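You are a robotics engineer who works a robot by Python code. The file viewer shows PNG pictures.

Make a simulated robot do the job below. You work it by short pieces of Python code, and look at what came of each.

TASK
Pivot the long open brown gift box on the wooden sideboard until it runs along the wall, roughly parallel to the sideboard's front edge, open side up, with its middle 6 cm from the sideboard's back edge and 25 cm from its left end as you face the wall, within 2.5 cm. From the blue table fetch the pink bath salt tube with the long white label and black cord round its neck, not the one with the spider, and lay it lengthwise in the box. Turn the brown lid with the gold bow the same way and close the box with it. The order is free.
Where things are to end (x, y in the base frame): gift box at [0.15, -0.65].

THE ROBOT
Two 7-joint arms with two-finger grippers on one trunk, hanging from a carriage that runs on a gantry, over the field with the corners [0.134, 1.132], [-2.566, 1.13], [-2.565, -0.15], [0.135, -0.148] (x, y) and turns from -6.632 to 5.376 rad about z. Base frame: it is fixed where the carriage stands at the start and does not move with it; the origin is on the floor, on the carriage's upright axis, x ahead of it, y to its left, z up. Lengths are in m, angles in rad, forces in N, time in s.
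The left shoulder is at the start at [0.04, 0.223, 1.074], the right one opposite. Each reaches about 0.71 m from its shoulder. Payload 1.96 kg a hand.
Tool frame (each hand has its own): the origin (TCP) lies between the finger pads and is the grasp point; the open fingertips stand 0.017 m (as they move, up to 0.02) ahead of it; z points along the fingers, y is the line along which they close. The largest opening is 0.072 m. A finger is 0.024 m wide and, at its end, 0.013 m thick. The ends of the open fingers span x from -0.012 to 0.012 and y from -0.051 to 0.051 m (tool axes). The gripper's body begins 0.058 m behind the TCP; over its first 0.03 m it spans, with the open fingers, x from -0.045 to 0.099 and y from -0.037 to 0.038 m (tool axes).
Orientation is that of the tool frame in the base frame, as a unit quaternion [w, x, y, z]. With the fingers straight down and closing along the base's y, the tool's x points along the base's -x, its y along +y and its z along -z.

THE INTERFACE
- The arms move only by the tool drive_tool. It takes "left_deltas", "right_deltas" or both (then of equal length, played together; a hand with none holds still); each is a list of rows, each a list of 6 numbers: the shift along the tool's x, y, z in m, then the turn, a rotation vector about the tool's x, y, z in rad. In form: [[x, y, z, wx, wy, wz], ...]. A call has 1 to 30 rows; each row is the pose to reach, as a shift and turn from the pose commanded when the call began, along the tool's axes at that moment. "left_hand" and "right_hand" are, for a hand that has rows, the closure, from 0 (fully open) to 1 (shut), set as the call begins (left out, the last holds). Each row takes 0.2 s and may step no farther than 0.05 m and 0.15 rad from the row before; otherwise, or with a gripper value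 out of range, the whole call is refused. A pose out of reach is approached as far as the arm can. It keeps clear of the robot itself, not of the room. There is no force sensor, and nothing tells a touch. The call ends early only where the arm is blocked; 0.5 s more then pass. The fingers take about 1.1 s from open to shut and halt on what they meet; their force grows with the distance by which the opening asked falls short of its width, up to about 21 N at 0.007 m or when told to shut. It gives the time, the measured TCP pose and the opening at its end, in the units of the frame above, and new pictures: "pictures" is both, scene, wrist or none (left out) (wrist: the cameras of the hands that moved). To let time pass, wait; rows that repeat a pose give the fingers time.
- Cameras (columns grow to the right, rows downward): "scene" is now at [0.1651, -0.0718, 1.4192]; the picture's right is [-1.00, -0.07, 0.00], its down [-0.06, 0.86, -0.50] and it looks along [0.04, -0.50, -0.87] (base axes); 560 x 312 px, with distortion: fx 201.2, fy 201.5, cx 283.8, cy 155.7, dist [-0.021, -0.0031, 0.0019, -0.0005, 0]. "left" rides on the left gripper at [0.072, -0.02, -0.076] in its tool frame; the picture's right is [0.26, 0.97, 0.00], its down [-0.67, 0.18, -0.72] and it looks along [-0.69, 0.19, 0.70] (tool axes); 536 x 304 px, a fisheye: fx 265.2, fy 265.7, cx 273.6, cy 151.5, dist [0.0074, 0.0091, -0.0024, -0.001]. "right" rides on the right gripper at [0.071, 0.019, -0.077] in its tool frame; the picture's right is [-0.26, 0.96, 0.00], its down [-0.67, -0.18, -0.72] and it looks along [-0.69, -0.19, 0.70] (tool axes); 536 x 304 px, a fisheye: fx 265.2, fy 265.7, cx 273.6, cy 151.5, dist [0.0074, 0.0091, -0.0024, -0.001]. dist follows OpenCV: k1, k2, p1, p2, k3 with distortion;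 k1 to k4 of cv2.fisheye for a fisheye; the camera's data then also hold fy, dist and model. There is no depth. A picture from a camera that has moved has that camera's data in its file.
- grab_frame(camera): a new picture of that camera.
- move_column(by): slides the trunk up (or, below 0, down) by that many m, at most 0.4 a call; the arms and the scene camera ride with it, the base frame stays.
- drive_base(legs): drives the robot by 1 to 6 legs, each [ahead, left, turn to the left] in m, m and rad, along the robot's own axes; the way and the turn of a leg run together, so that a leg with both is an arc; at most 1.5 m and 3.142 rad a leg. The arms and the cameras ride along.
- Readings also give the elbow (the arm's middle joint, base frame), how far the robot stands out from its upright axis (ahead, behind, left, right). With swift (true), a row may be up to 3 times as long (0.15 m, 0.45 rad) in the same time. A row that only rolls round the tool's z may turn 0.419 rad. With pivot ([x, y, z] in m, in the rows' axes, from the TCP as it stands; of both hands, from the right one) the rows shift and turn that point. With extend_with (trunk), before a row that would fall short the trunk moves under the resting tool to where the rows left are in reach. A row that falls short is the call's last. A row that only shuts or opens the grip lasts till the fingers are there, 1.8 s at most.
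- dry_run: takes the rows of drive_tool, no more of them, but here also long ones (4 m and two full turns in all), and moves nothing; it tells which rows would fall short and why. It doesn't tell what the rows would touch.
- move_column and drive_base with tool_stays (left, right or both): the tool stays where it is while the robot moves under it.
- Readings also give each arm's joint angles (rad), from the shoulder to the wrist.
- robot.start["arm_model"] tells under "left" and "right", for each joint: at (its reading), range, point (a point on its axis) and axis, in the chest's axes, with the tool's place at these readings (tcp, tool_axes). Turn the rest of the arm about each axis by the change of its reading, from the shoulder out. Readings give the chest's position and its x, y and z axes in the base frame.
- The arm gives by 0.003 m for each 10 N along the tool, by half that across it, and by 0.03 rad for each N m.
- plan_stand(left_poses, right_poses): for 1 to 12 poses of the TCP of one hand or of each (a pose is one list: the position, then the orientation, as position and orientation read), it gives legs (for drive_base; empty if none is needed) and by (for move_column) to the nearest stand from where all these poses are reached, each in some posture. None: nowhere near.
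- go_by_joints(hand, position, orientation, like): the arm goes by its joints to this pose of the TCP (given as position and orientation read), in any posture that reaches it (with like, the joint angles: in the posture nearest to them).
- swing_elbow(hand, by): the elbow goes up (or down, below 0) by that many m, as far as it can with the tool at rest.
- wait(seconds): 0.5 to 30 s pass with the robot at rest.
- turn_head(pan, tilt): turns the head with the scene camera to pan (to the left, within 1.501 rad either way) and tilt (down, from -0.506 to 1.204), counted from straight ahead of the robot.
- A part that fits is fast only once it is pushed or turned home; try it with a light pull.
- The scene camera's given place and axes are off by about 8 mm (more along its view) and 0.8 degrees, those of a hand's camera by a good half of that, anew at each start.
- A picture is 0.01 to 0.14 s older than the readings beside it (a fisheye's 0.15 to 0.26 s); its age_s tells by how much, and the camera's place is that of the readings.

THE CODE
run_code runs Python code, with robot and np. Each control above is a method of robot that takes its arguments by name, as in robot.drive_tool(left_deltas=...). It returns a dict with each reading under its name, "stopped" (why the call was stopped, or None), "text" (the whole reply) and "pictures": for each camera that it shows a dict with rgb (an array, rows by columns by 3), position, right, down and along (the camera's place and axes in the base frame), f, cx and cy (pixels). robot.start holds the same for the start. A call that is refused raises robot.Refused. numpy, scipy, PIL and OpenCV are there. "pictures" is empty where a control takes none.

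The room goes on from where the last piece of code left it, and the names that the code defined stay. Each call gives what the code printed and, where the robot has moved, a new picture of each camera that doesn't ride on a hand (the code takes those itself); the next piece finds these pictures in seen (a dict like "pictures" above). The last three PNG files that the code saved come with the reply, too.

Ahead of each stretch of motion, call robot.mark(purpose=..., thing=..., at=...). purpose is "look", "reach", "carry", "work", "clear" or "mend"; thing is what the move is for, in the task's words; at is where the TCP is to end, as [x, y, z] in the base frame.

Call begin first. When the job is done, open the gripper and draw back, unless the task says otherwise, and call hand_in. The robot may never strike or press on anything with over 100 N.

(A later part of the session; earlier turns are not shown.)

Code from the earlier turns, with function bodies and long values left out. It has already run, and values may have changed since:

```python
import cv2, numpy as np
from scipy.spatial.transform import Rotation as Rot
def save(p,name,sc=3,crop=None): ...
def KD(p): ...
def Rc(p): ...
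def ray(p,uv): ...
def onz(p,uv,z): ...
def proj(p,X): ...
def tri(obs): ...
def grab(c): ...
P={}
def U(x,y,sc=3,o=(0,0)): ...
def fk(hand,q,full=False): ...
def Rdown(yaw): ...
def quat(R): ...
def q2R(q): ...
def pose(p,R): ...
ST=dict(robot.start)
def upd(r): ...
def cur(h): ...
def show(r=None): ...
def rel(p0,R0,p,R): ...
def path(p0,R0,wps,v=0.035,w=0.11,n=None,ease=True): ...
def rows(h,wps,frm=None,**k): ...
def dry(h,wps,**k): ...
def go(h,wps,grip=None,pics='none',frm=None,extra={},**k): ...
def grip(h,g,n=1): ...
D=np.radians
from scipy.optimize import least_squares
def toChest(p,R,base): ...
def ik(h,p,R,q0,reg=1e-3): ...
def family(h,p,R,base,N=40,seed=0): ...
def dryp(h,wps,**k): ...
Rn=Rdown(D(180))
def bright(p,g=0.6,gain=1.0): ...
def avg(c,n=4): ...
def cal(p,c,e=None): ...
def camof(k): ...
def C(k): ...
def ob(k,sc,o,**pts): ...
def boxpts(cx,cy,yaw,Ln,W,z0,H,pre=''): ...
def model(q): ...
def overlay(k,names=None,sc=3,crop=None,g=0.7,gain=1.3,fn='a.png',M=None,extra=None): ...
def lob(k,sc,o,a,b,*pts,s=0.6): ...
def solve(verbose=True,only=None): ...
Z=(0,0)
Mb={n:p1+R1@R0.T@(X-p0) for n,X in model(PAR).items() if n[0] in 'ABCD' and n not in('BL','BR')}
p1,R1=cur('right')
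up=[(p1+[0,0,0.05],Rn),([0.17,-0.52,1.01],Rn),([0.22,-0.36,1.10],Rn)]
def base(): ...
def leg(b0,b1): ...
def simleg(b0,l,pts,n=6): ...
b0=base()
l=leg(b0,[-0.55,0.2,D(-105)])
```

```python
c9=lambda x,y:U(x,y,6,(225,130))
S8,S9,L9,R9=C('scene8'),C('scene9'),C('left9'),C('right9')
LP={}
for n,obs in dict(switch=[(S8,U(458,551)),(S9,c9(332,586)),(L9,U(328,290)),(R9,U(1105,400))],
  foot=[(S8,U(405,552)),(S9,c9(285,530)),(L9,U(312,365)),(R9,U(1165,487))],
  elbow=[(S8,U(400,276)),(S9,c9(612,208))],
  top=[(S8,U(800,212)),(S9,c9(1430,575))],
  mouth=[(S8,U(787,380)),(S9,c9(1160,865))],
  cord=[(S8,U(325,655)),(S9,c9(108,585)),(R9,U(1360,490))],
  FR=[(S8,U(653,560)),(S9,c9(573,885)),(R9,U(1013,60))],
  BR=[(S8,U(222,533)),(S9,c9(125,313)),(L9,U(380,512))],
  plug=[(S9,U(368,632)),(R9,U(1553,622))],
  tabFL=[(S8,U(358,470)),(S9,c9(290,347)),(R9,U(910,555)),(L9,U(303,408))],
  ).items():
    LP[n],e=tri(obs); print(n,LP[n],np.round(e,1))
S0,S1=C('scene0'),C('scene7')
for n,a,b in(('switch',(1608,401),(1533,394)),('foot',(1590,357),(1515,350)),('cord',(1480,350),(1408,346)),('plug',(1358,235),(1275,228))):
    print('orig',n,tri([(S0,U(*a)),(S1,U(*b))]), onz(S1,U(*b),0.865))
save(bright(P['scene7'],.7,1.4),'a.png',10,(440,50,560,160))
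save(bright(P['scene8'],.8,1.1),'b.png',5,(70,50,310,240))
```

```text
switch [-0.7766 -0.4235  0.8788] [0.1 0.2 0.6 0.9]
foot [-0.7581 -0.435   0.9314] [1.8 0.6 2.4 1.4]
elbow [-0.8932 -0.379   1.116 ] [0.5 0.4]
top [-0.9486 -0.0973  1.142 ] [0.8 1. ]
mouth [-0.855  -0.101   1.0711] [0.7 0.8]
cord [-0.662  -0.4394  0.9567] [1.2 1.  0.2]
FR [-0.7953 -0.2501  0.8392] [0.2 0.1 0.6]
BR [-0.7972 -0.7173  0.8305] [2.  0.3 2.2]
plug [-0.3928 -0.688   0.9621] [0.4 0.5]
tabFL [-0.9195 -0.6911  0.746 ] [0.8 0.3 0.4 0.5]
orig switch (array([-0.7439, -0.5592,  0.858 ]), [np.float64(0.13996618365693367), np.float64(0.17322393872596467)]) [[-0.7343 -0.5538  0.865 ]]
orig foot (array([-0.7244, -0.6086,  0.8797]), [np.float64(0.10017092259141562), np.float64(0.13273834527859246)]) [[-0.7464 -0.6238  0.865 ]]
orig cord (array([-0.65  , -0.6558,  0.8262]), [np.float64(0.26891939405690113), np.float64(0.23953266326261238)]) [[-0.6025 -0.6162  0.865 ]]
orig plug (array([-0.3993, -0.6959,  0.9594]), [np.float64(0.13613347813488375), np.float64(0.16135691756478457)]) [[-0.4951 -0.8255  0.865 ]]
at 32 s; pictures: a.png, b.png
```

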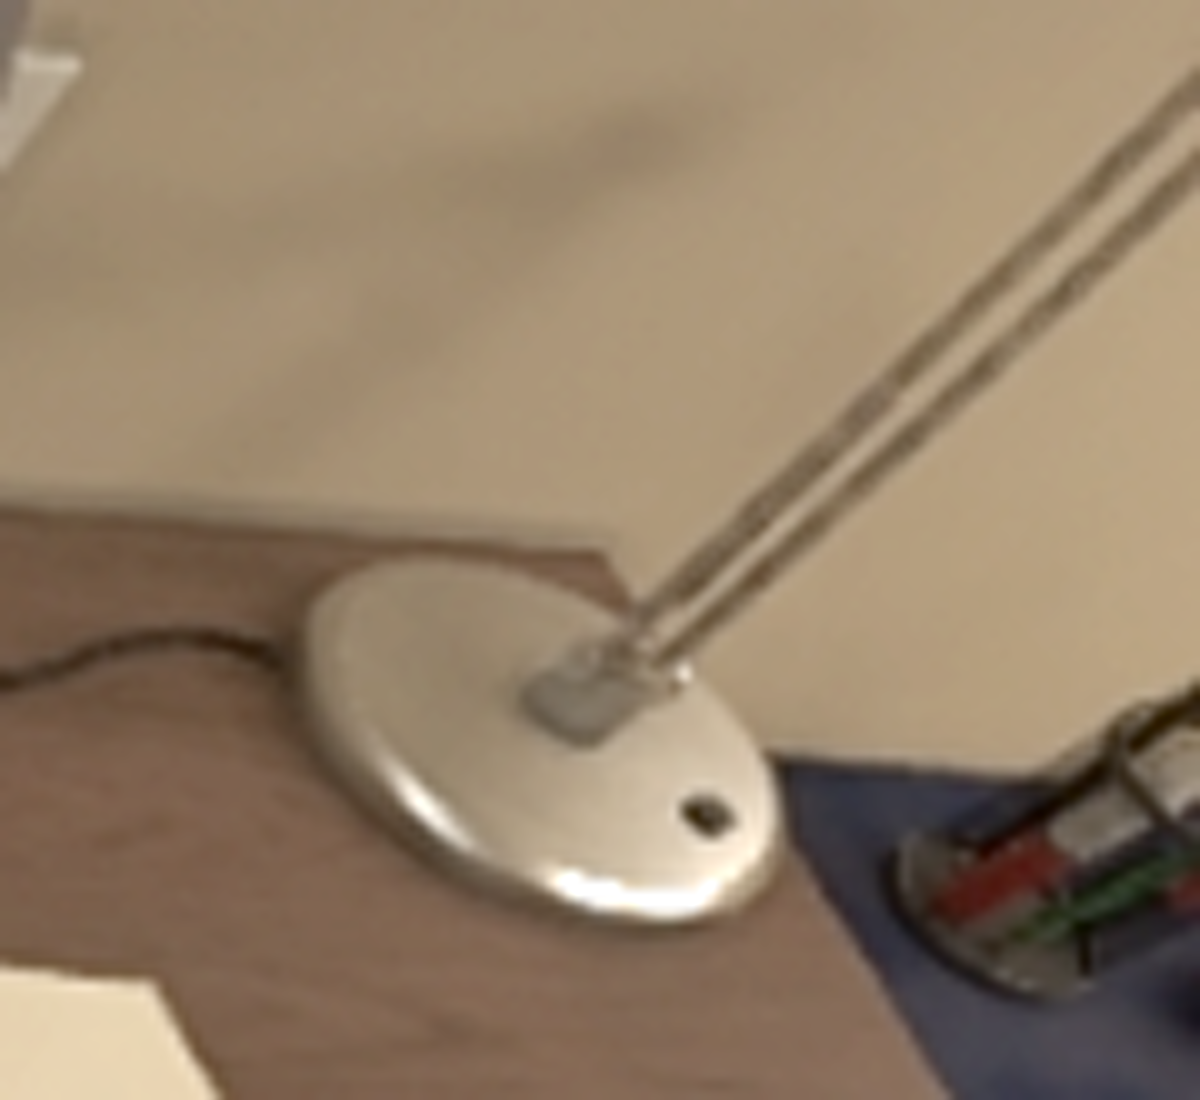

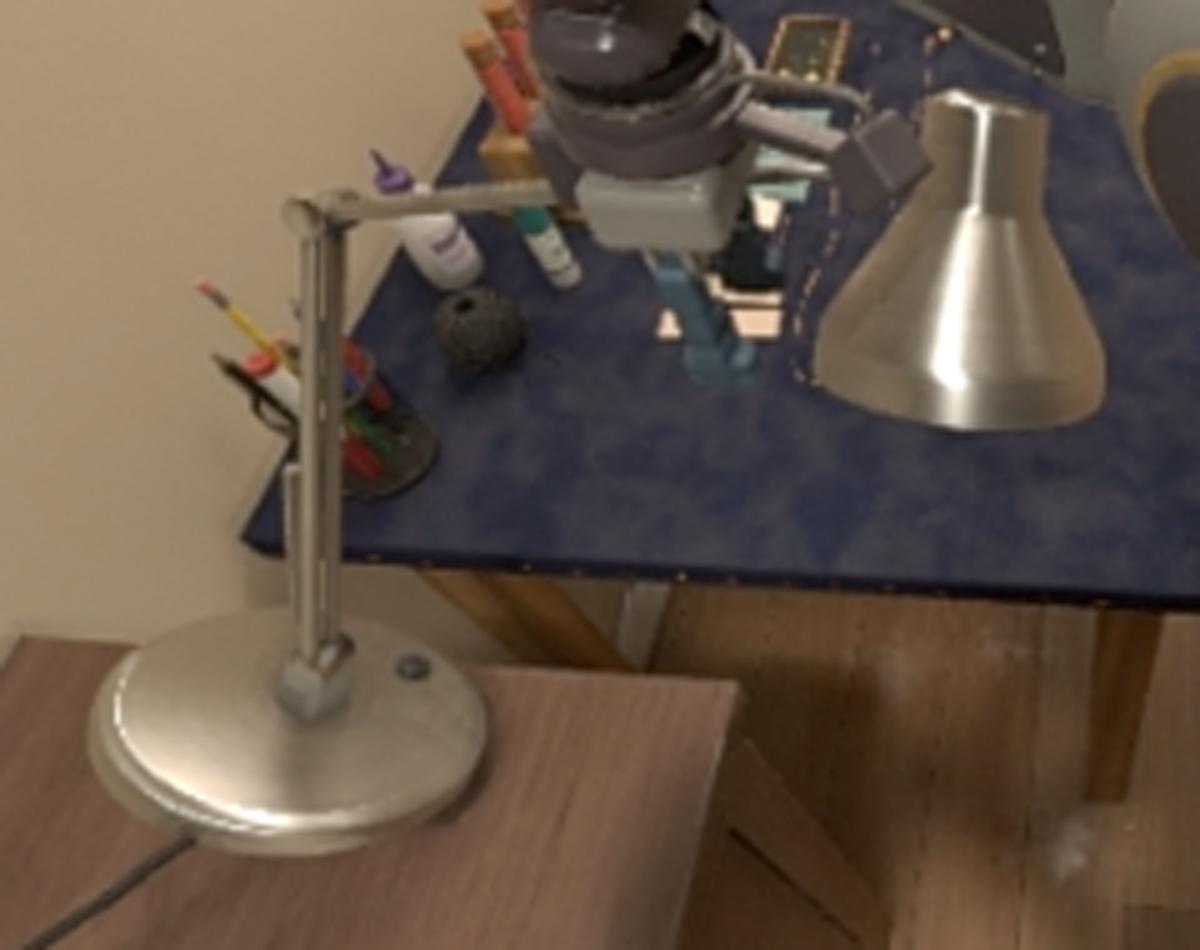

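```python
def rays_(p,pts,sc,o): return [(np.array(p['position']),ray(p,U(x,y,sc,o))[0]) for x,y in pts]
def circ(c,n,r,N=360):
    n=n/np.linalg.norm(n); a=np.cross(n,[0,1,0.]); a/=np.linalg.norm(a); b=np.cross(n,a); t=np.linspace(0,2*np.pi,N,endpoint=False)
    return c+r*(np.outer(np.cos(t),a)+np.outer(np.sin(t),b))
def dray(X,o,d):
    v=X-o; return np.sqrt(np.maximum((v*v).sum(1)-(v@d)**2,1e-12)).min()
def fitdisc(RS,x0,r=None,tube=0.011,flat=False):
    def f(x):
        n=np.array([0,0,1.]) if flat else np.array([x[3],x[4],1.])
        X=circ(x[:3],n,r or x[5],720); return np.r_[[dray(X,o,d)-tube for o,d in RS],1e-4*(x-x0),(x[2]-0.852) if flat else 0]
    s=least_squares(f,x0,loss='soft_l1',f_scale=0.002); n=np.array([s.x[3],s.x[4],1.]); n/=np.linalg.norm(n)
    return s.x[:3],n,r or s.x[5],np.sqrt((s.fun**2).mean())
RS=rays_(S8,[(88,715),(110,675),(160,638),(230,612),(400,630),(460,670),(487,715),(470,770),(410,820),(340,848),(270,855),(200,838),(130,795),(97,755)],5,(70,50))
RS+=rays_(S9,[(190,402),(130,425),(95,500),(102,580),(135,660),(200,715),(280,732),(335,690),(362,620),(260,425)],6,(225,130))
RS+=rays_(L9,[(385,222),(340,245),(310,295),(300,350),(312,430),(345,485),(385,505),(425,490),(452,270),(425,235)],3,Z)
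RS+=rays_(R9,[(1085,340),(1130,308),(1185,297),(1250,308),(1310,355),(1350,430),(1352,490),(1320,555),(1270,592),(1210,604),(1180,598)],3,Z)
cN,nN,rN,e=fitdisc(RS,np.array([-0.735,-0.445,0.905,-0.6,0.3,0.08])); print(cN,nN,rN,e,'tilt',np.degrees(np.arccos(nN[2])))
X=circ(cN,nN,rN); low=X[X[:,2].argmin()]-[0,0,.011]; print('low',low,'high',X[X[:,2].argmax()])
RS0=rays_(S1,[(305,610),(340,572),(420,555),(520,572),(620,610),(720,690),(780,790),(775,860),(720,915),(640,928),(540,905),(430,850),(340,765),(302,680)],10,(440,50))
c0,n0,r0,e=fitdisc(RS0,np.array([-0.70,-0.6,0.852,0,0,0.08]),flat=True); print('orig',c0,r0,e)
ax=np.cross(nN,[0,0,1.]); Rup=Rot.from_rotvec(ax/np.linalg.norm(ax)*np.arccos(nN[2])).as_matrix()
for n in('switch','foot','elbow','top','mouth','cord'):
    v=Rup@(LP[n]-cN); print(n,v,'az',np.degrees(np.arctan2(v[1],v[0])).round(1),'upright',low+Rup@(LP[n]-low))
print('centre upright',low+Rup@(cN-low))
for n,uv,z in(('switch',U(707,815,10,(440,50)),0.866),('cord',U(290,665,10,(440,50)),0.85),('foot',U(645,655,10,(440,50)),0.89)):
    v=onz(S1,uv,z)[0]-c0; print('orig',n,v,np.degrees(np.arctan2(v[1],v[0])))
```

```text
[-0.7412 -0.4441  0.9122] [-0.4225  0.3173  0.849 ] 0.07712060553200593 0.0033535501477874098 tilt 31.896250026855665
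low [-0.7932 -0.4043  0.8605] high [-0.6893 -0.484   0.953 ]
orig [-0.7002 -0.5993  0.852 ] 0.07398183938207749 0.001162420435862032
switch [-0.0445  0.0276 -0.0069] az 148.2 upright [-0.7718 -0.427   0.8629]
foot [-0.0064  0.0014  0.0263] az 167.8 upright [-0.7337 -0.4532  0.8961]
elbow [-0.0465 -0.014   0.2578] az -163.2 upright [-0.7737 -0.4687  1.1277]
top [-0.0651  0.2401  0.3927] az 105.2 upright [-0.7924 -0.2146  1.2626]
mouth [-0.0107  0.2658  0.2917] az 92.3 upright [-0.738  -0.1888  1.1616]
cord [ 0.0907 -0.0039  0.0057] az -2.5 upright [-0.6366 -0.4585  0.8756]
centre upright [-0.7273 -0.4546  0.8698]
orig switch [-0.0309  0.0467  0.014 ] 123.51595964260648
orig cord [ 0.0837 -0.026  -0.002 ] -17.283694417274162
orig foot [-0.0103 -0.0057  0.038 ] -150.93914552927015
at 32 s; pictures: none, as the robot has not moved
```

```python
from scipy.spatial import ConvexHull
def disc_pts(c,n,R,t,N=90):
    n=n/np.linalg.norm(n)
    return np.vstack([circ(c,n,R,N),circ(c+n*t,n,R,N),circ(c+n*(t+0.005),n,R-0.008,N)])
def silres(p,X,uvs):
    h=ConvexHull(proj(p,X)); return (np.array(uvs)@h.equations[:,:2].T+h.equations[:,2]).max(1)
UU=lambda pts,sc,o:[U(x,y,sc,o) for x,y in pts]
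SIL=[(S8,UU([(88,715),(110,675),(160,638),(230,612),(400,630),(460,670),(487,715),(470,770),(410,820),(340,848),(270,855),(200,838),(130,795),(97,755)],5,(70,50))),
(S9,UU([(190,402),(130,425),(95,500),(102,580),(135,660),(200,715),(280,732),(335,690),(362,620),(260,425)],6,(225,130))),
(L9,UU([(385,222),(340,245),(310,295),(300,350),(312,430),(345,485),(385,505),(425,490),(452,270),(425,235)],3,Z)),
(R9,UU([(1085,340),(1130,308),(1185,297),(1250,308),(1310,355),(1350,430),(1352,490),(1320,555),(1270,592),(1210,604),(1180,598)],3,Z))]
SIL0=UU([(305,610),(340,572),(420,555),(520,572),(620,610),(720,690),(780,790),(775,860),(720,915),(640,928),(540,905),(430,850),(340,765),(302,680)],10,(440,50))
def f(x):
    X=disc_pts(x[:3],np.array([x[3],x[4],1]),x[5],x[6]); X0=disc_pts(np.array([x[7],x[8],0.84]),np.array([0,0,1.]),x[5],x[6])
    return np.concatenate([silres(p,X,u) for p,u in SIL]+[silres(S1,X0,SIL0)])
s=least_squares(f,[-0.73,-0.45,0.9,-0.7,0.35,0.085,0.015,-0.7,-0.6],x_scale=0.01,diff_step=1e-4); x=s.x
cN=x[:3]; nN=np.array([x[3],x[4],1]); nN/=np.linalg.norm(nN); LR,LT=x[5],x[6]; c0=np.r_[x[7:9],0.84]
print(x,np.sqrt((s.fun**2).mean()),'tilt',np.degrees(np.arccos(nN[2])),nN)
X=circ(cN,nN,LR); low=X[X[:,2].argmin()]; print('low',low)
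ax=np.cross(nN,[0,0,1.]); tilt=np.arccos(nN[2]); ax/=np.linalg.norm(ax); Rup=Rot.from_rotvec(ax*tilt).as_matrix()
for n in('switch','foot','elbow','top','mouth','cord'):
    v=Rup@(LP[n]-cN); print(n,v,'az',np.degrees(np.arctan2(v[1],v[0])).round(1),'upright',low+Rup@(LP[n]-low))
print('centre upright',low+Rup@(cN-low))
# upper arm line
def linefit(obs):
    N=[];b=[]
    for p,a,c in obs:
        n=np.cross(ray(p,a)[0],ray(p,c)[0]); n/=np.linalg.norm(n); N.append(n); b.append(n@p['position'])
    N=np.array(N); d=np.linalg.svd(N)[2][-1]; X=np.linalg.lstsq(np.vstack([N,d]),np.r_[b,0],rcond=None)[0]; return X,d,N@X-b
X,d,e=linefit([(R9,U(20,230),U(440,605)),(S9,c9(660,238),c9(1140,492)),(S8,U(370,203,5,(70,50)),U(540,192,5,(70,50)))])
p0,R0=cur('right'); print(d,e)
for y in(-0.38,-0.22,-0.2,-0.18,-0.12):
    K=X+d*(y-X[1])/d[1]; print(K,'tool',R0.T@(K-p0))
print('rod half width rad',np.arccos(ray(R9,U(270,425))[0]@ray(R9,U(222,490))[0])/2)
```

```text
[-0.7331 -0.4534  0.9019 -0.7338  0.6078  0.0849  0.008  -0.7113 -0.6068] 0.6419116617534266 tilt 43.61549362137381 [-0.5313  0.44    0.724 ]
low [-0.7804 -0.4141  0.8433]
switch [-0.0445  0.0308  0.0196] az 145.3 upright [-0.7596 -0.4375  0.8629]
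foot [-0.0027  0.      0.0427] az 179.7 upright [-0.7178 -0.4683  0.886 ]
elbow [-0.01   -0.0498  0.2728] az -101.4 upright [-0.7251 -0.5182  1.1161]
top [-0.0043  0.1813  0.445 ] az 91.4 upright [-0.7194 -0.2871  1.2883]
mouth [0.0358 0.2218 0.3423] az 80.8 upright [-0.6793 -0.2465  1.1856]
cord [ 0.0905 -0.0021  0.008 ] az -1.3 upright [-0.6246 -0.4704  0.8514]
centre upright [-0.7151 -0.4684  0.8433]
[ 0.1187 -0.9912 -0.0586] [-0.0007  0.0024 -0.0031]
[-0.9162 -0.38    1.0957] tool [-0.1813 -0.0443  0.0054]
[-0.9353 -0.22    1.1051] tool [-0.0214 -0.0637 -0.004 ]
[-0.9377 -0.2     1.1063] tool [-0.0014 -0.0662 -0.0051]
[-0.9401 -0.18    1.1075] tool [ 0.0186 -0.0686 -0.0063]
[-0.9473 -0.12    1.111 ] tool [ 0.0786 -0.0759 -0.0098]
rod half width rad 0.04746609695194912
at 32 s; pictures: none, as the robot has not moved
```

```python
robot.mark(purpose='mend',thing='desk lamp tipped by the right hand',at=[-0.872,-0.199,1.13])
r=upd(robot.move_column(by=0.03)); show()
for c in('scene','left','right'): P[c+'10']=avg(c,3)
def lampM(c,n,extra=None):
    M={'o%d'%i:X for i,X in enumerate(circ(c,n,LR,12))}
    return M
Ml=lampM(cN,nN); Ml.update({k:LP[k] for k in('switch','foot','elbow','top','mouth','cord')})
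overlay('scene10',M=Ml,sc=5,crop=(200,120,520,312),fn='a.png',g=.8,gain=1.1)
overlay('right10',M=Ml,fn='b.png',g=.8,gain=1.1)
```

```text
t 33.3 stopped None base [-0.5099, 0.121, -1.574] chest [-0.5121, 0.1212, 1.1026]
left [-0.5265 -0.1894  1.1849] yaw 89.8 z [-0.0014  0.0014 -1.    ] w 0.072 q [2.927, -0.185, 0.867, 1.342, 0.74, -1.503, 0.143] elb [-0.3575, 0.0098, 1.3468]
right [-0.8706 -0.1969  1.1313] yaw 89.8 z [ 0.0198  0.0028 -0.9998] w 0.0318 q [2.941, -0.106, -0.775, 1.775, -0.735, -1.229, -0.052] elb [-0.725, 0.0098, 1.3551]
at 33 s; pictures: scene, a.png, b.png
```

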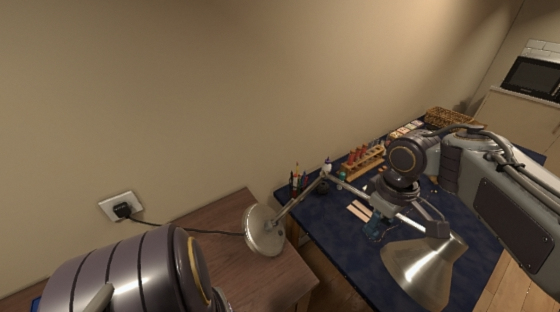

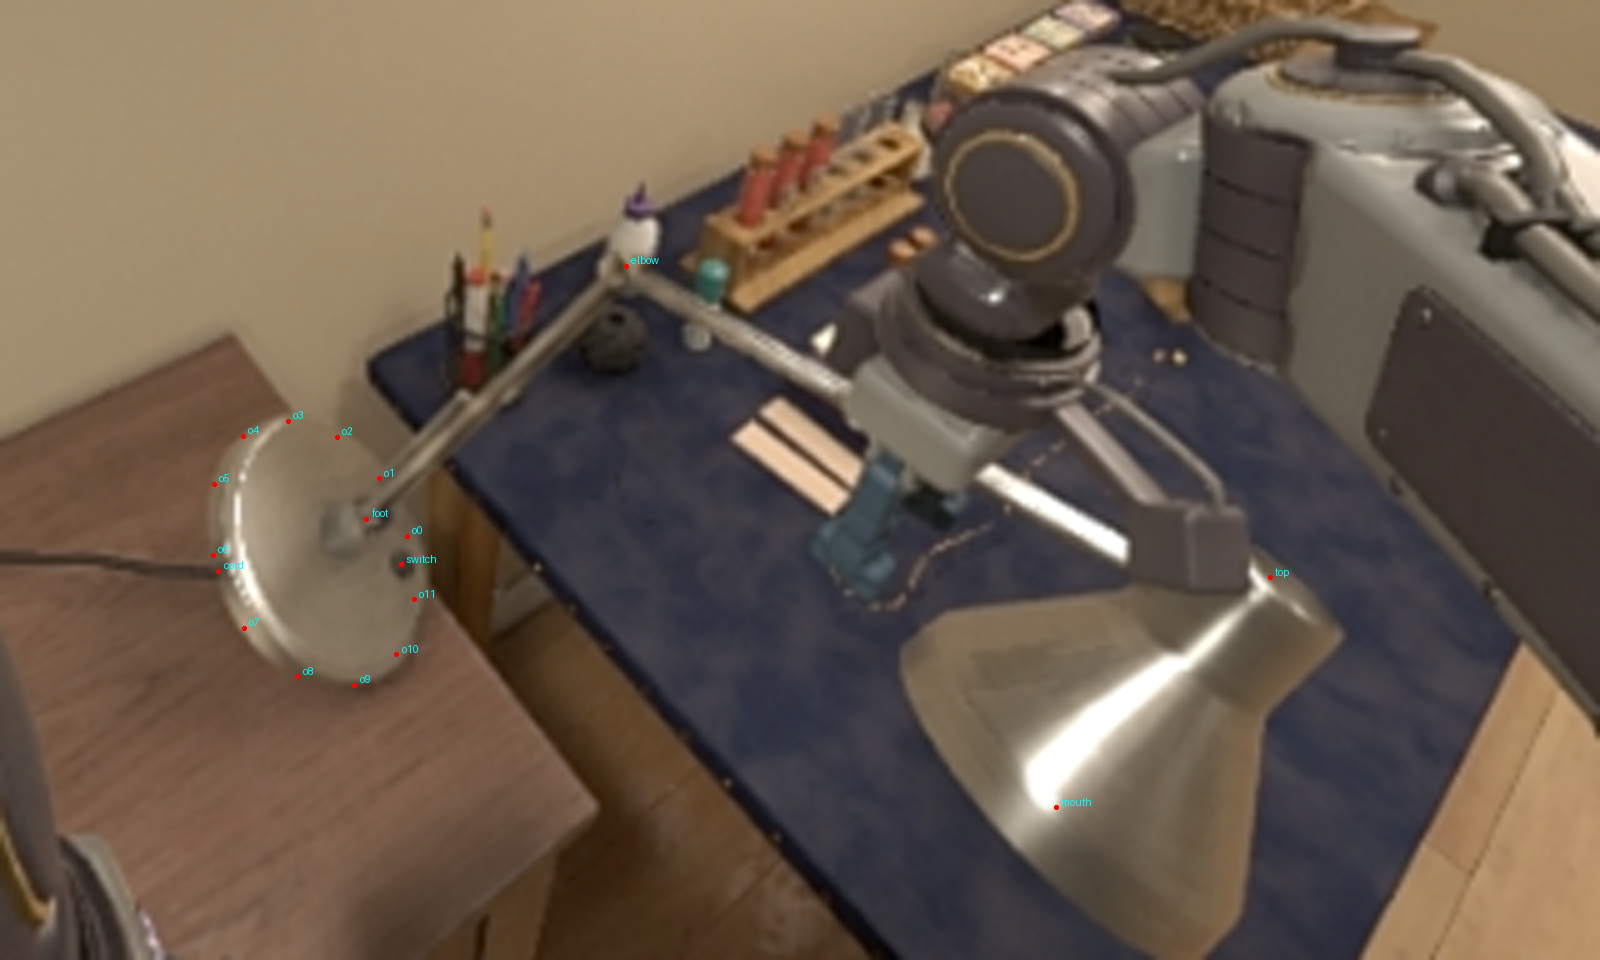

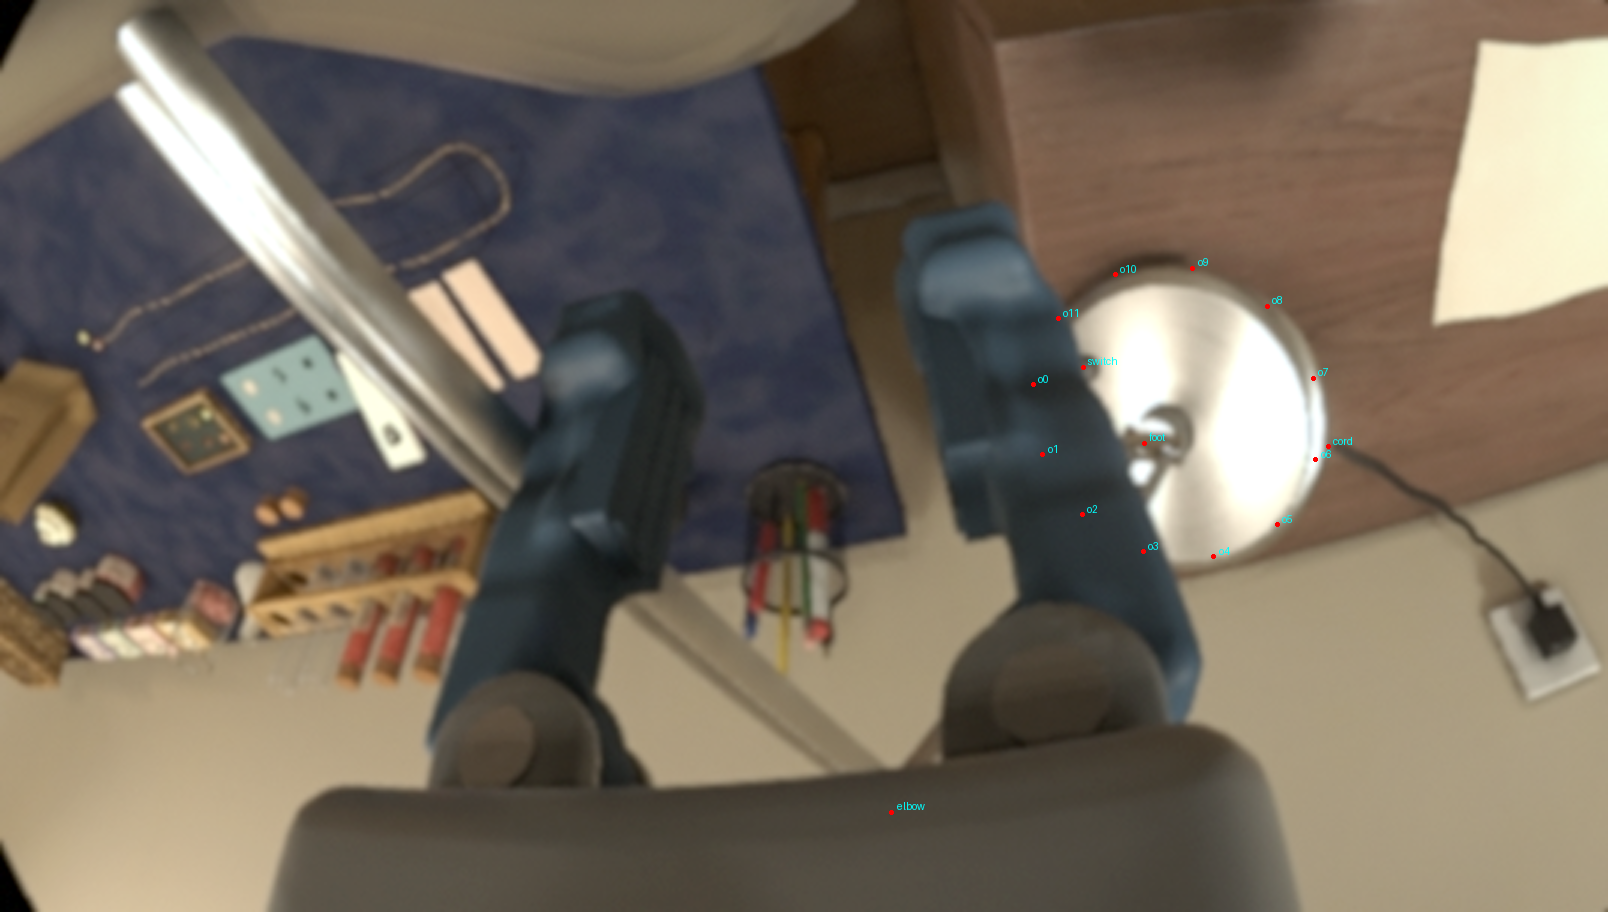

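```python
robot.mark(purpose='mend',thing='desk lamp tipped by the right hand',at=[-0.87,-0.197,1.40])
r=upd(robot.move_column(by=0.10))
for c in('scene','left','right'): P[c+'11']=avg(c,3)
overlay('scene11',M=Ml,sc=6,crop=(220,140,490,312),fn='a.png',g=.8,gain=1.1)
overlay('right11',M=Ml,fn='b.png',g=.8,gain=1.1)
overlay('left11',M=Ml,fn='c.png',g=.8,gain=1.1); show()
```

```text
t 35.0 stopped None base [-0.5099, 0.121, -1.574] chest [-0.5128, 0.1218, 1.2045]
left [-0.5277 -0.1894  1.2846] yaw 89.8 z [-0.0014  0.0014 -1.    ] w 0.072 q [2.922, -0.185, 0.874, 1.344, 0.752, -1.494, 0.136] elb [-0.3582, 0.0078, 1.4484]
right [-0.872  -0.197   1.2303] yaw 89.7 z [ 0.0198  0.0028 -0.9998] w 0.0321 q [2.937, -0.108, -0.777, 1.777, -0.733, -1.223, -0.056] elb [-0.7285, 0.0107, 1.4566]
at 35 s; pictures: scene, a.png, b.png, c.png
```

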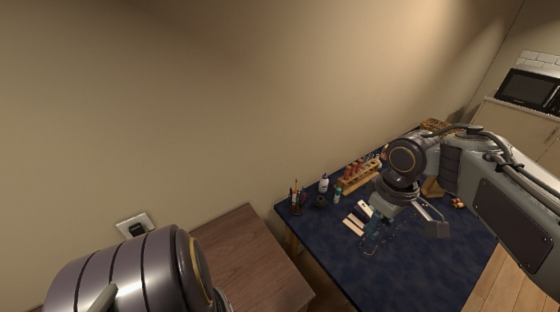

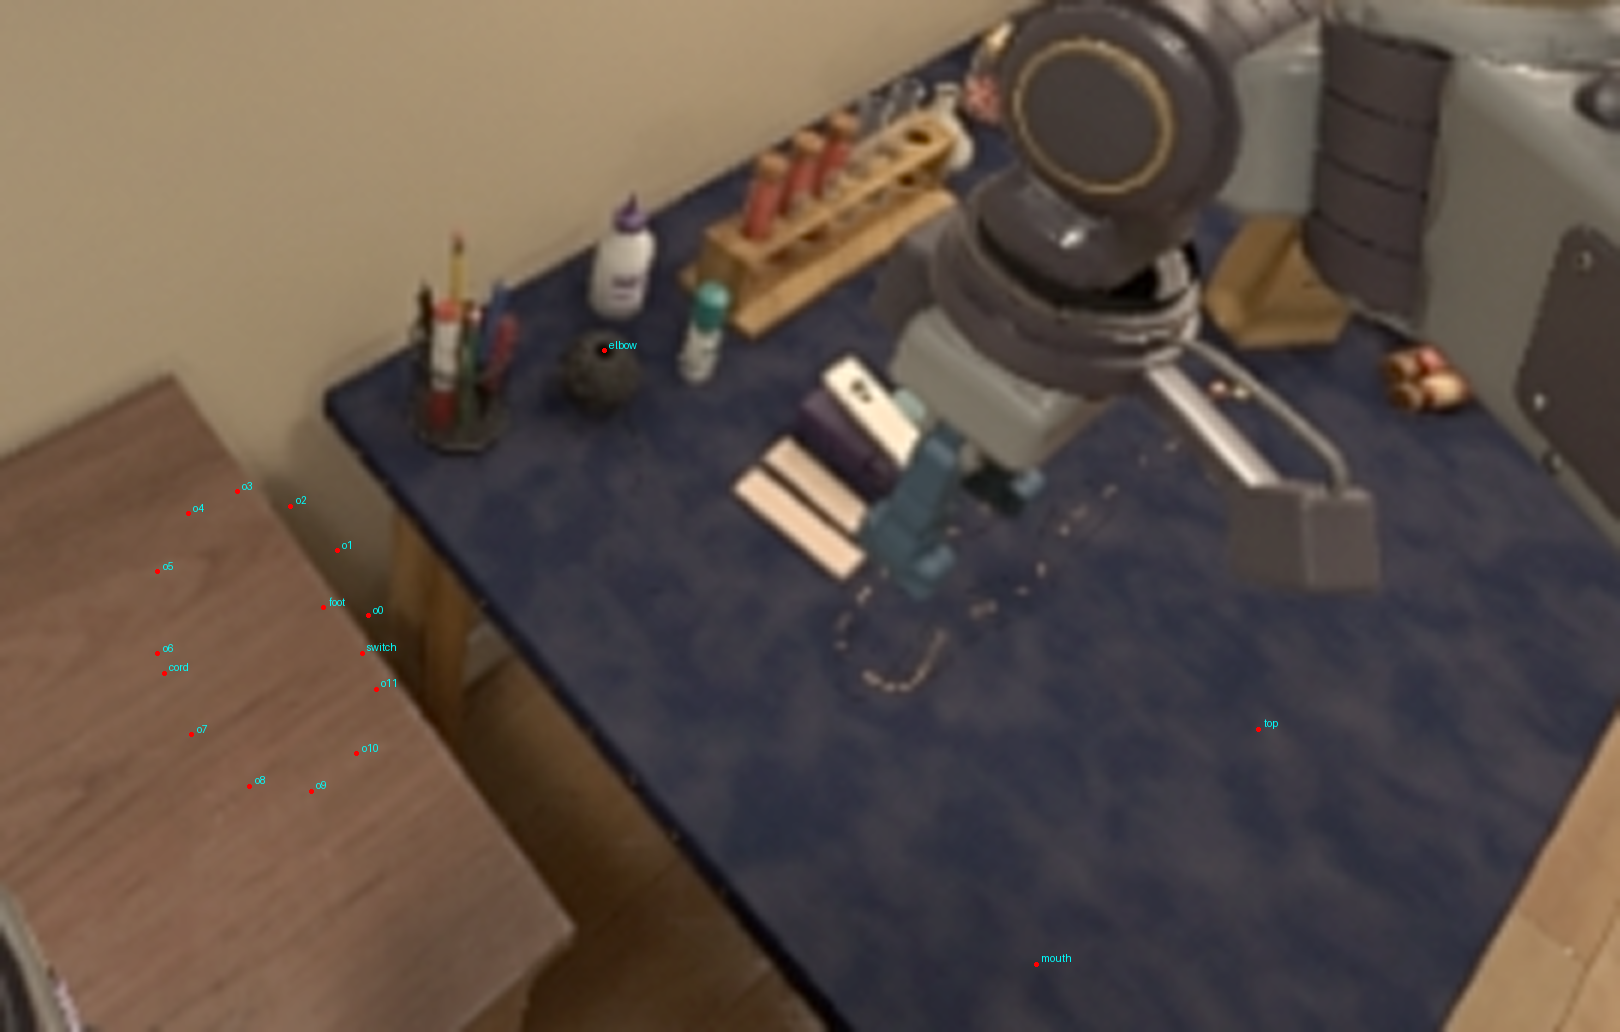

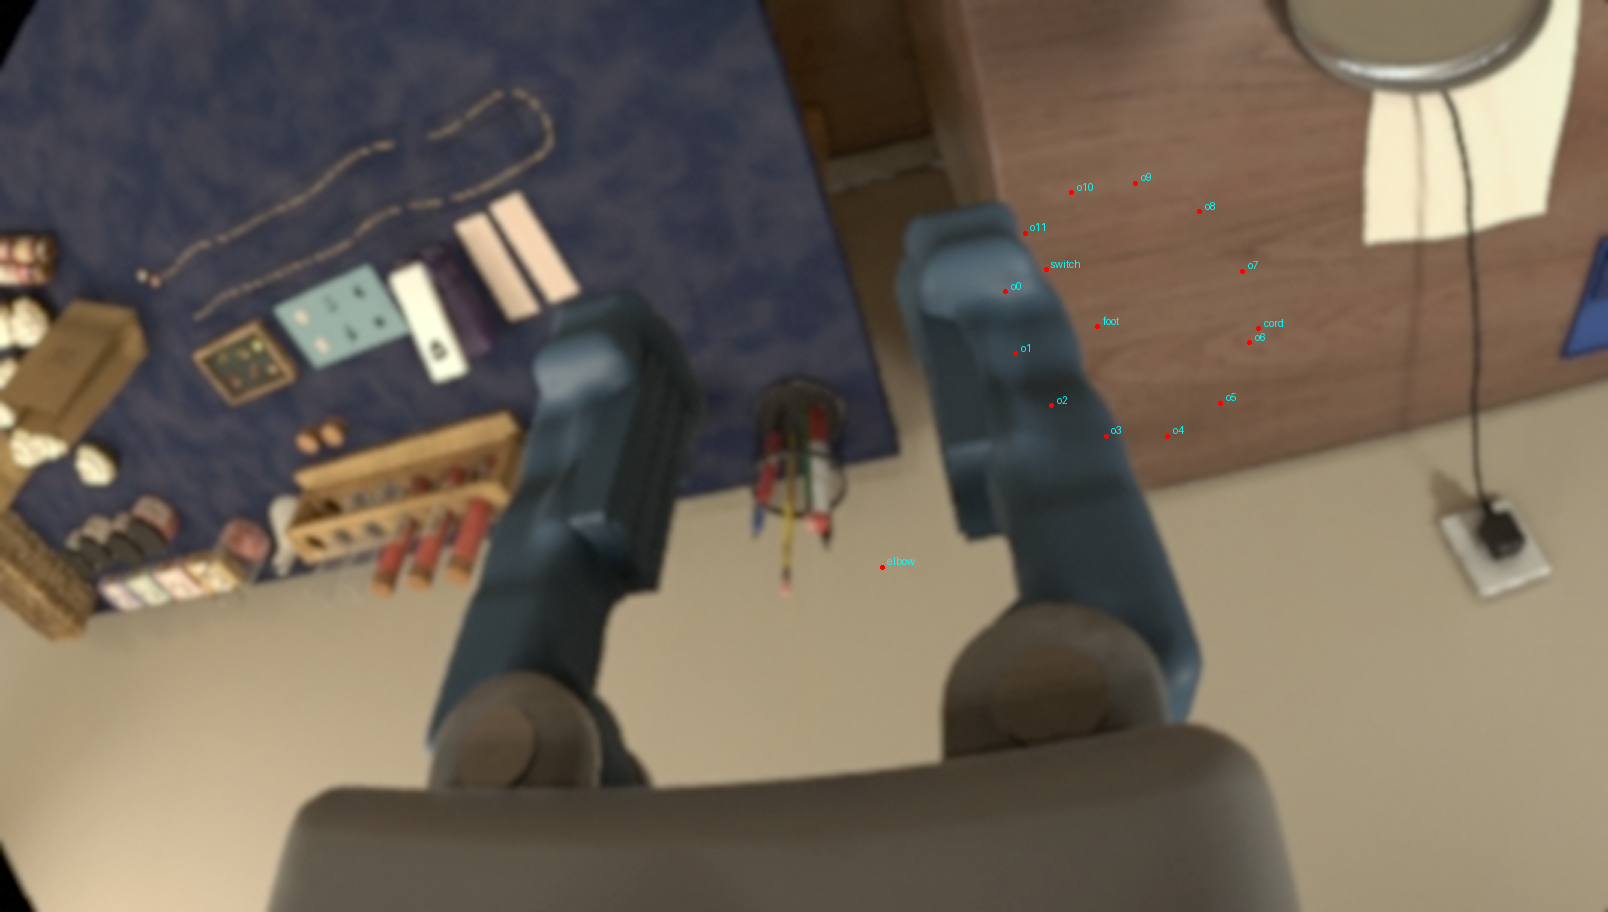

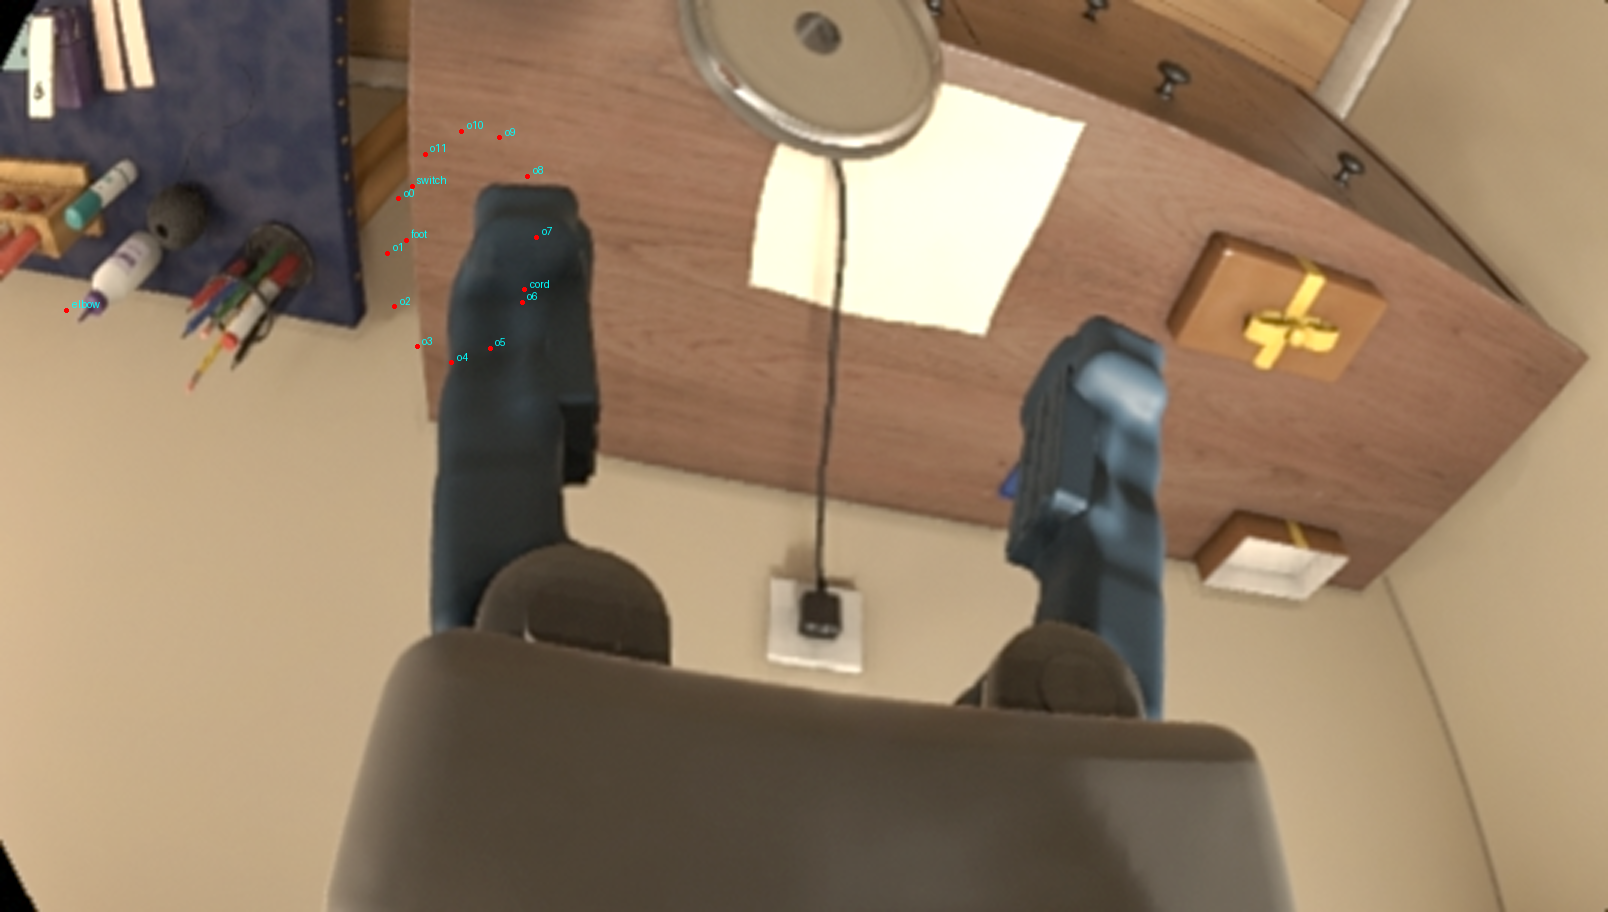

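```python
robot.mark(purpose='look',thing='toppled desk lamp',at=[float(a) for a in cur('right')[0]])
r=upd(robot.turn_head(pan=-0.35,tilt=1.2))
for c in('scene','left','right'): P[c+'12']=avg(c,3)
save(bright(P['scene12'],.7,1.2),'a.png',3); save(bright(P['left12'],.7,1.1),'b.png',2); show()
```

```text
t 36.5 stopped None base [-0.5099, 0.121, -1.574] chest [-0.5128, 0.1218, 1.2043]
left [-0.5272 -0.1889  1.285 ] yaw 89.8 z [-0.0014  0.0014 -1.    ] w 0.072 q [2.923, -0.187, 0.873, 1.342, 0.75, -1.497, 0.136] elb [-0.3578, 0.0119, 1.4455]
right [-0.8716 -0.1971  1.2315] yaw 89.8 z [ 0.017   0.0028 -0.9999] w 0.0321 q [2.939, -0.106, -0.777, 1.775, -0.735, -1.225, -0.054] elb [-0.7285, 0.0107, 1.4566]
at 37 s; pictures: scene, a.png, b.png
```

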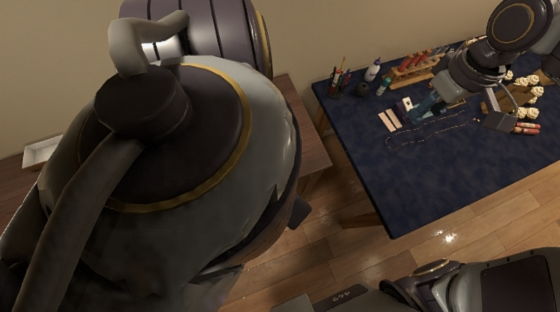

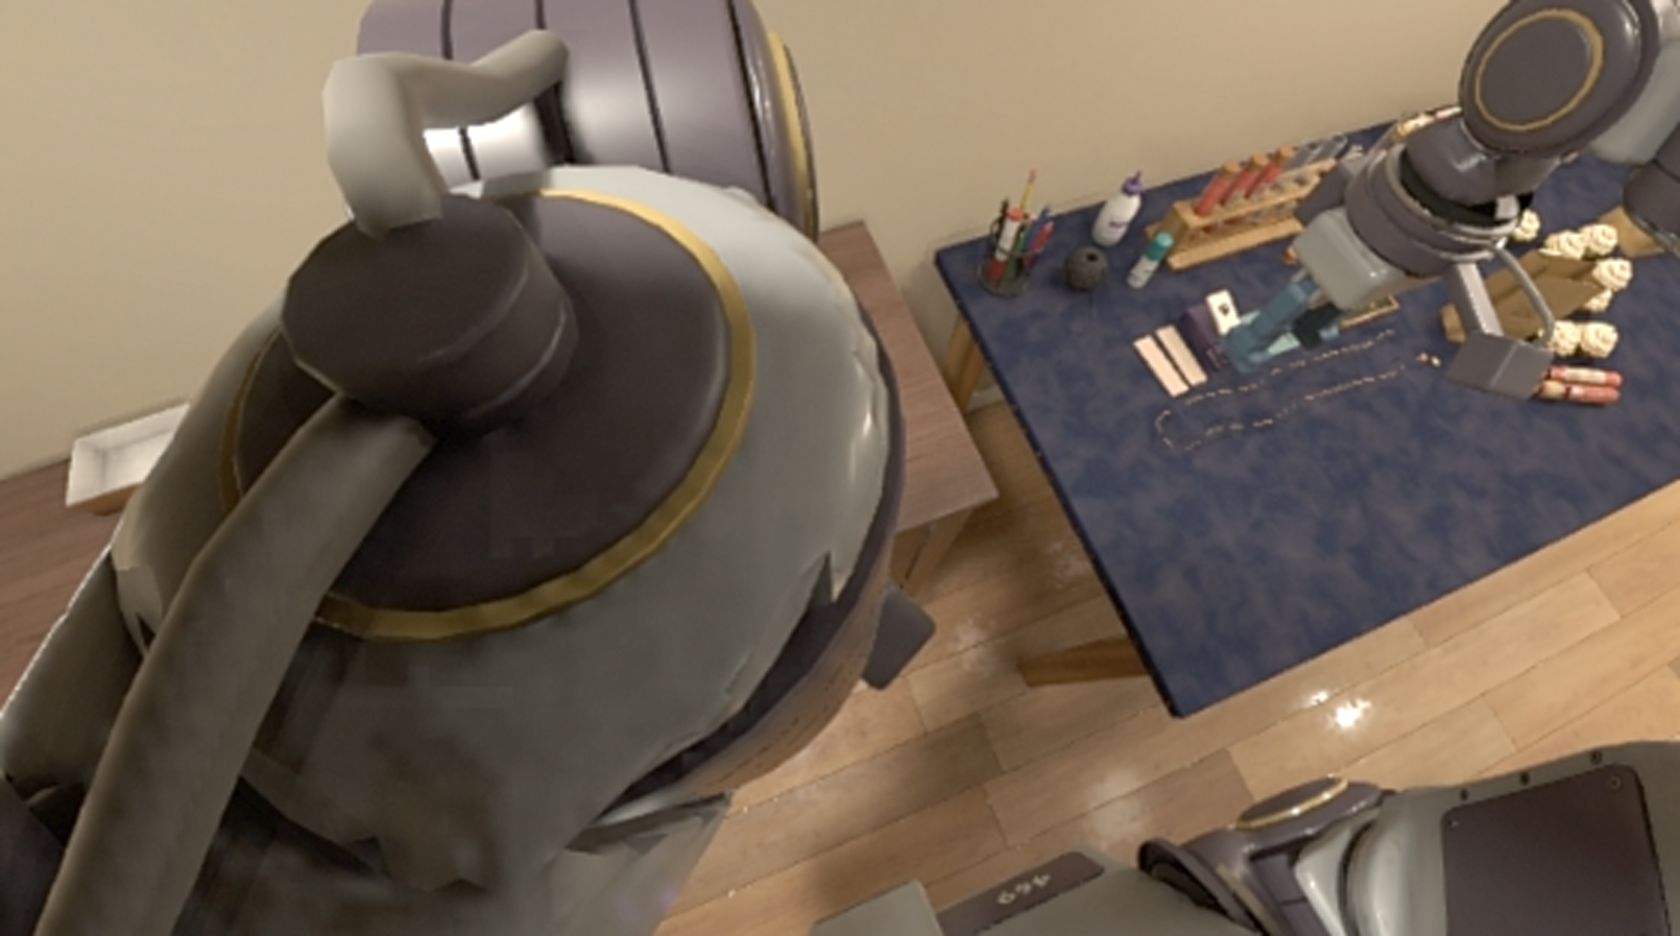

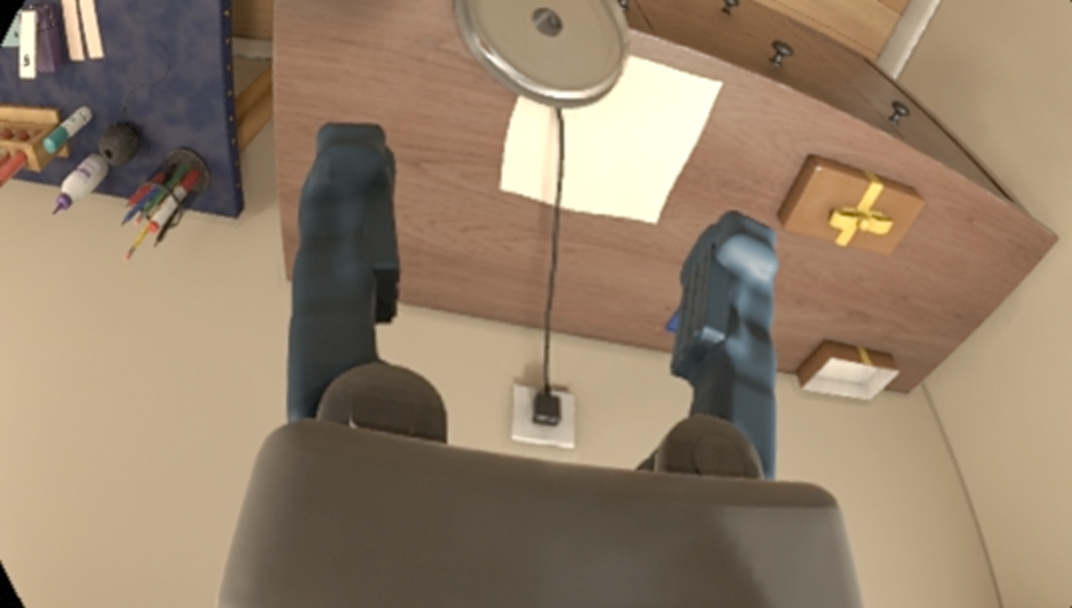

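```python
L11,R11=C('left11'),C('right11')
SIL=[(L11,UU([(681,5),(690,60),(730,112),(790,148),(850,158),(900,145),(935,100),(942,55),(930,5)],3,Z)),
     (R11,UU([(1283,5),(1305,50),(1360,85),(1420,92),(1480,78),(1530,40),(1551,3)],3,Z))]
ctr=(L11,U(818,33)); cordp=tri([(L11,U(835,158)),(R11,U(1443,92))]); print('cord',cordp)
best=[]
for n0 in([0,0.7,-0.7],[0,-0.3,-1],[0.3,0.3,-1],[-0.3,0.3,-1]):
    def f(x):
        n=np.array([x[3],x[4],-1.]); X=disc_pts(x[:3],n,LR,LT)
        return np.concatenate([silres(p,X,u) for p,u in SIL]+[0.3*(proj(L11,x[:3])[0]-ctr[1])])
    s=least_squares(f,[-0.52,-0.25,0.9,n0[0]/-n0[2],n0[1]/-n0[2]],x_scale=0.01,diff_step=1e-4); n=np.array([s.x[3],s.x[4],-1.]); print(s.x[:3],n/np.linalg.norm(n),np.sqrt((s.fun**2).mean()))
pl,Rl=cur('left')
wl=[([-0.15,-0.17,1.26],Rdown(D(70)))]
dryp('left',wl,v=0.04)
```

```text
cord (array([-0.4817, -0.3384,  0.8779]), [np.float64(0.34733148537855874), np.float64(0.3482208131304667)])
[-0.5236 -0.2635  0.8975] [ 0.3193  0.3685 -0.8731] 0.88857570457373
[-0.5236 -0.2635  0.8975] [ 0.3193  0.3685 -0.8731] 0.8885757043995173
[-0.5236 -0.2635  0.8975] [ 0.3193  0.3685 -0.8731] 0.8885757045675623
[-0.5236 -0.2635  0.8975] [ 0.3193  0.3685 -0.8731] 0.8885757044267799
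11 left hand would fall short: row 6, 7, 8, 9, 10, 11 (row 6: joint 1, 5 at its end (1 is at the shoulder); short by 0.018 m and 0.017 rad; another posture of the arm reaches the last pose; with extend_with the robot looks for a place from which the rows are in reach)
at 37 s; pictures: scene
```

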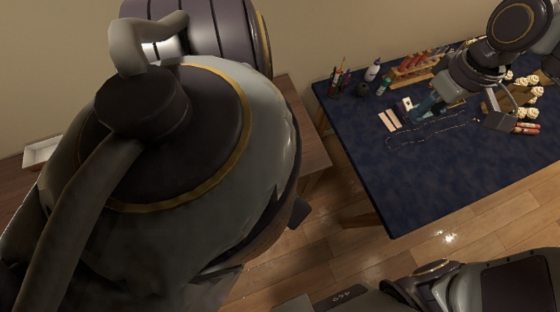

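```python
import time
for wl in ([([-0.35,-0.27,1.2],Rdown(D(80))),([-0.17,-0.25,1.13],Rdown(D(70)))],
           [([-0.17,-0.25,1.13],Rdown(D(60)))],
           [([-0.17,-0.22,1.10],Rdown(D(20)))],
           [([-0.2,-0.25,1.12],Rdown(D(0)))]):
    dryp('left',wl,v=0.04)
```

```text
12 every row is in reach
11 every row is in reach
13 every row is in reach
16 every row is in reach
at 37 s; pictures: scene
```

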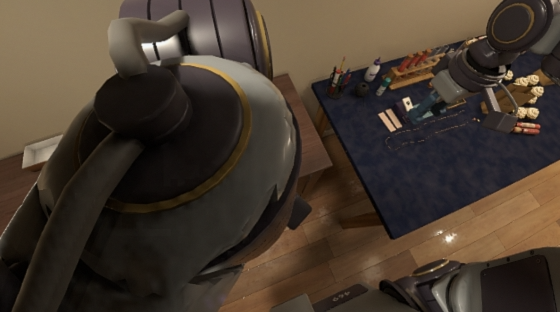

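```python
for wl in ([([-0.10,-0.18,1.08],Rdown(D(10)))],[([-0.12,-0.21,1.09],Rdown(D(5)))],[([-0.2,-0.25,1.12],Rdown(D(0)))]):
    t=robot.dry_run(left_deltas=rows('left',wl,v=0.04))['text']; print(t)
    if t.startswith('every'): break
robot.mark(purpose='look',thing='toppled desk lamp',at=[float(a) for a in wl[0][0]])
r=go('left',wl,v=0.04); show()
for c in('scene','left'): P[c+'13']=avg(c,4)
save(bright(P['scene13'],.7,1.2),'a.png',3); save(bright(P['left13'],.7,1.1),'b.png',3)
```

```text
every row is in reach
t 39.9 stopped None base [-0.5099, 0.121, -1.574] chest [-0.5125, 0.1222, 1.2036]
left [-0.0998 -0.1792  1.081 ] yaw 10.3 z [-0.002  -0.0002 -1.    ] w 0.072 q [2.965, 1.068, 0.246, 1.925, 1.426, -0.476, -2.463] elb [-0.061, 0.034, 1.3263]
right [-0.8716 -0.1972  1.2317] yaw 89.8 z [ 0.0198  0.0028 -0.9998] w 0.0321 q [2.943, -0.105, -0.775, 1.77, -0.735, -1.23, -0.052] elb [-0.7279, 0.012, 1.4558]
at 40 s; pictures: scene, a.png, b.png
```

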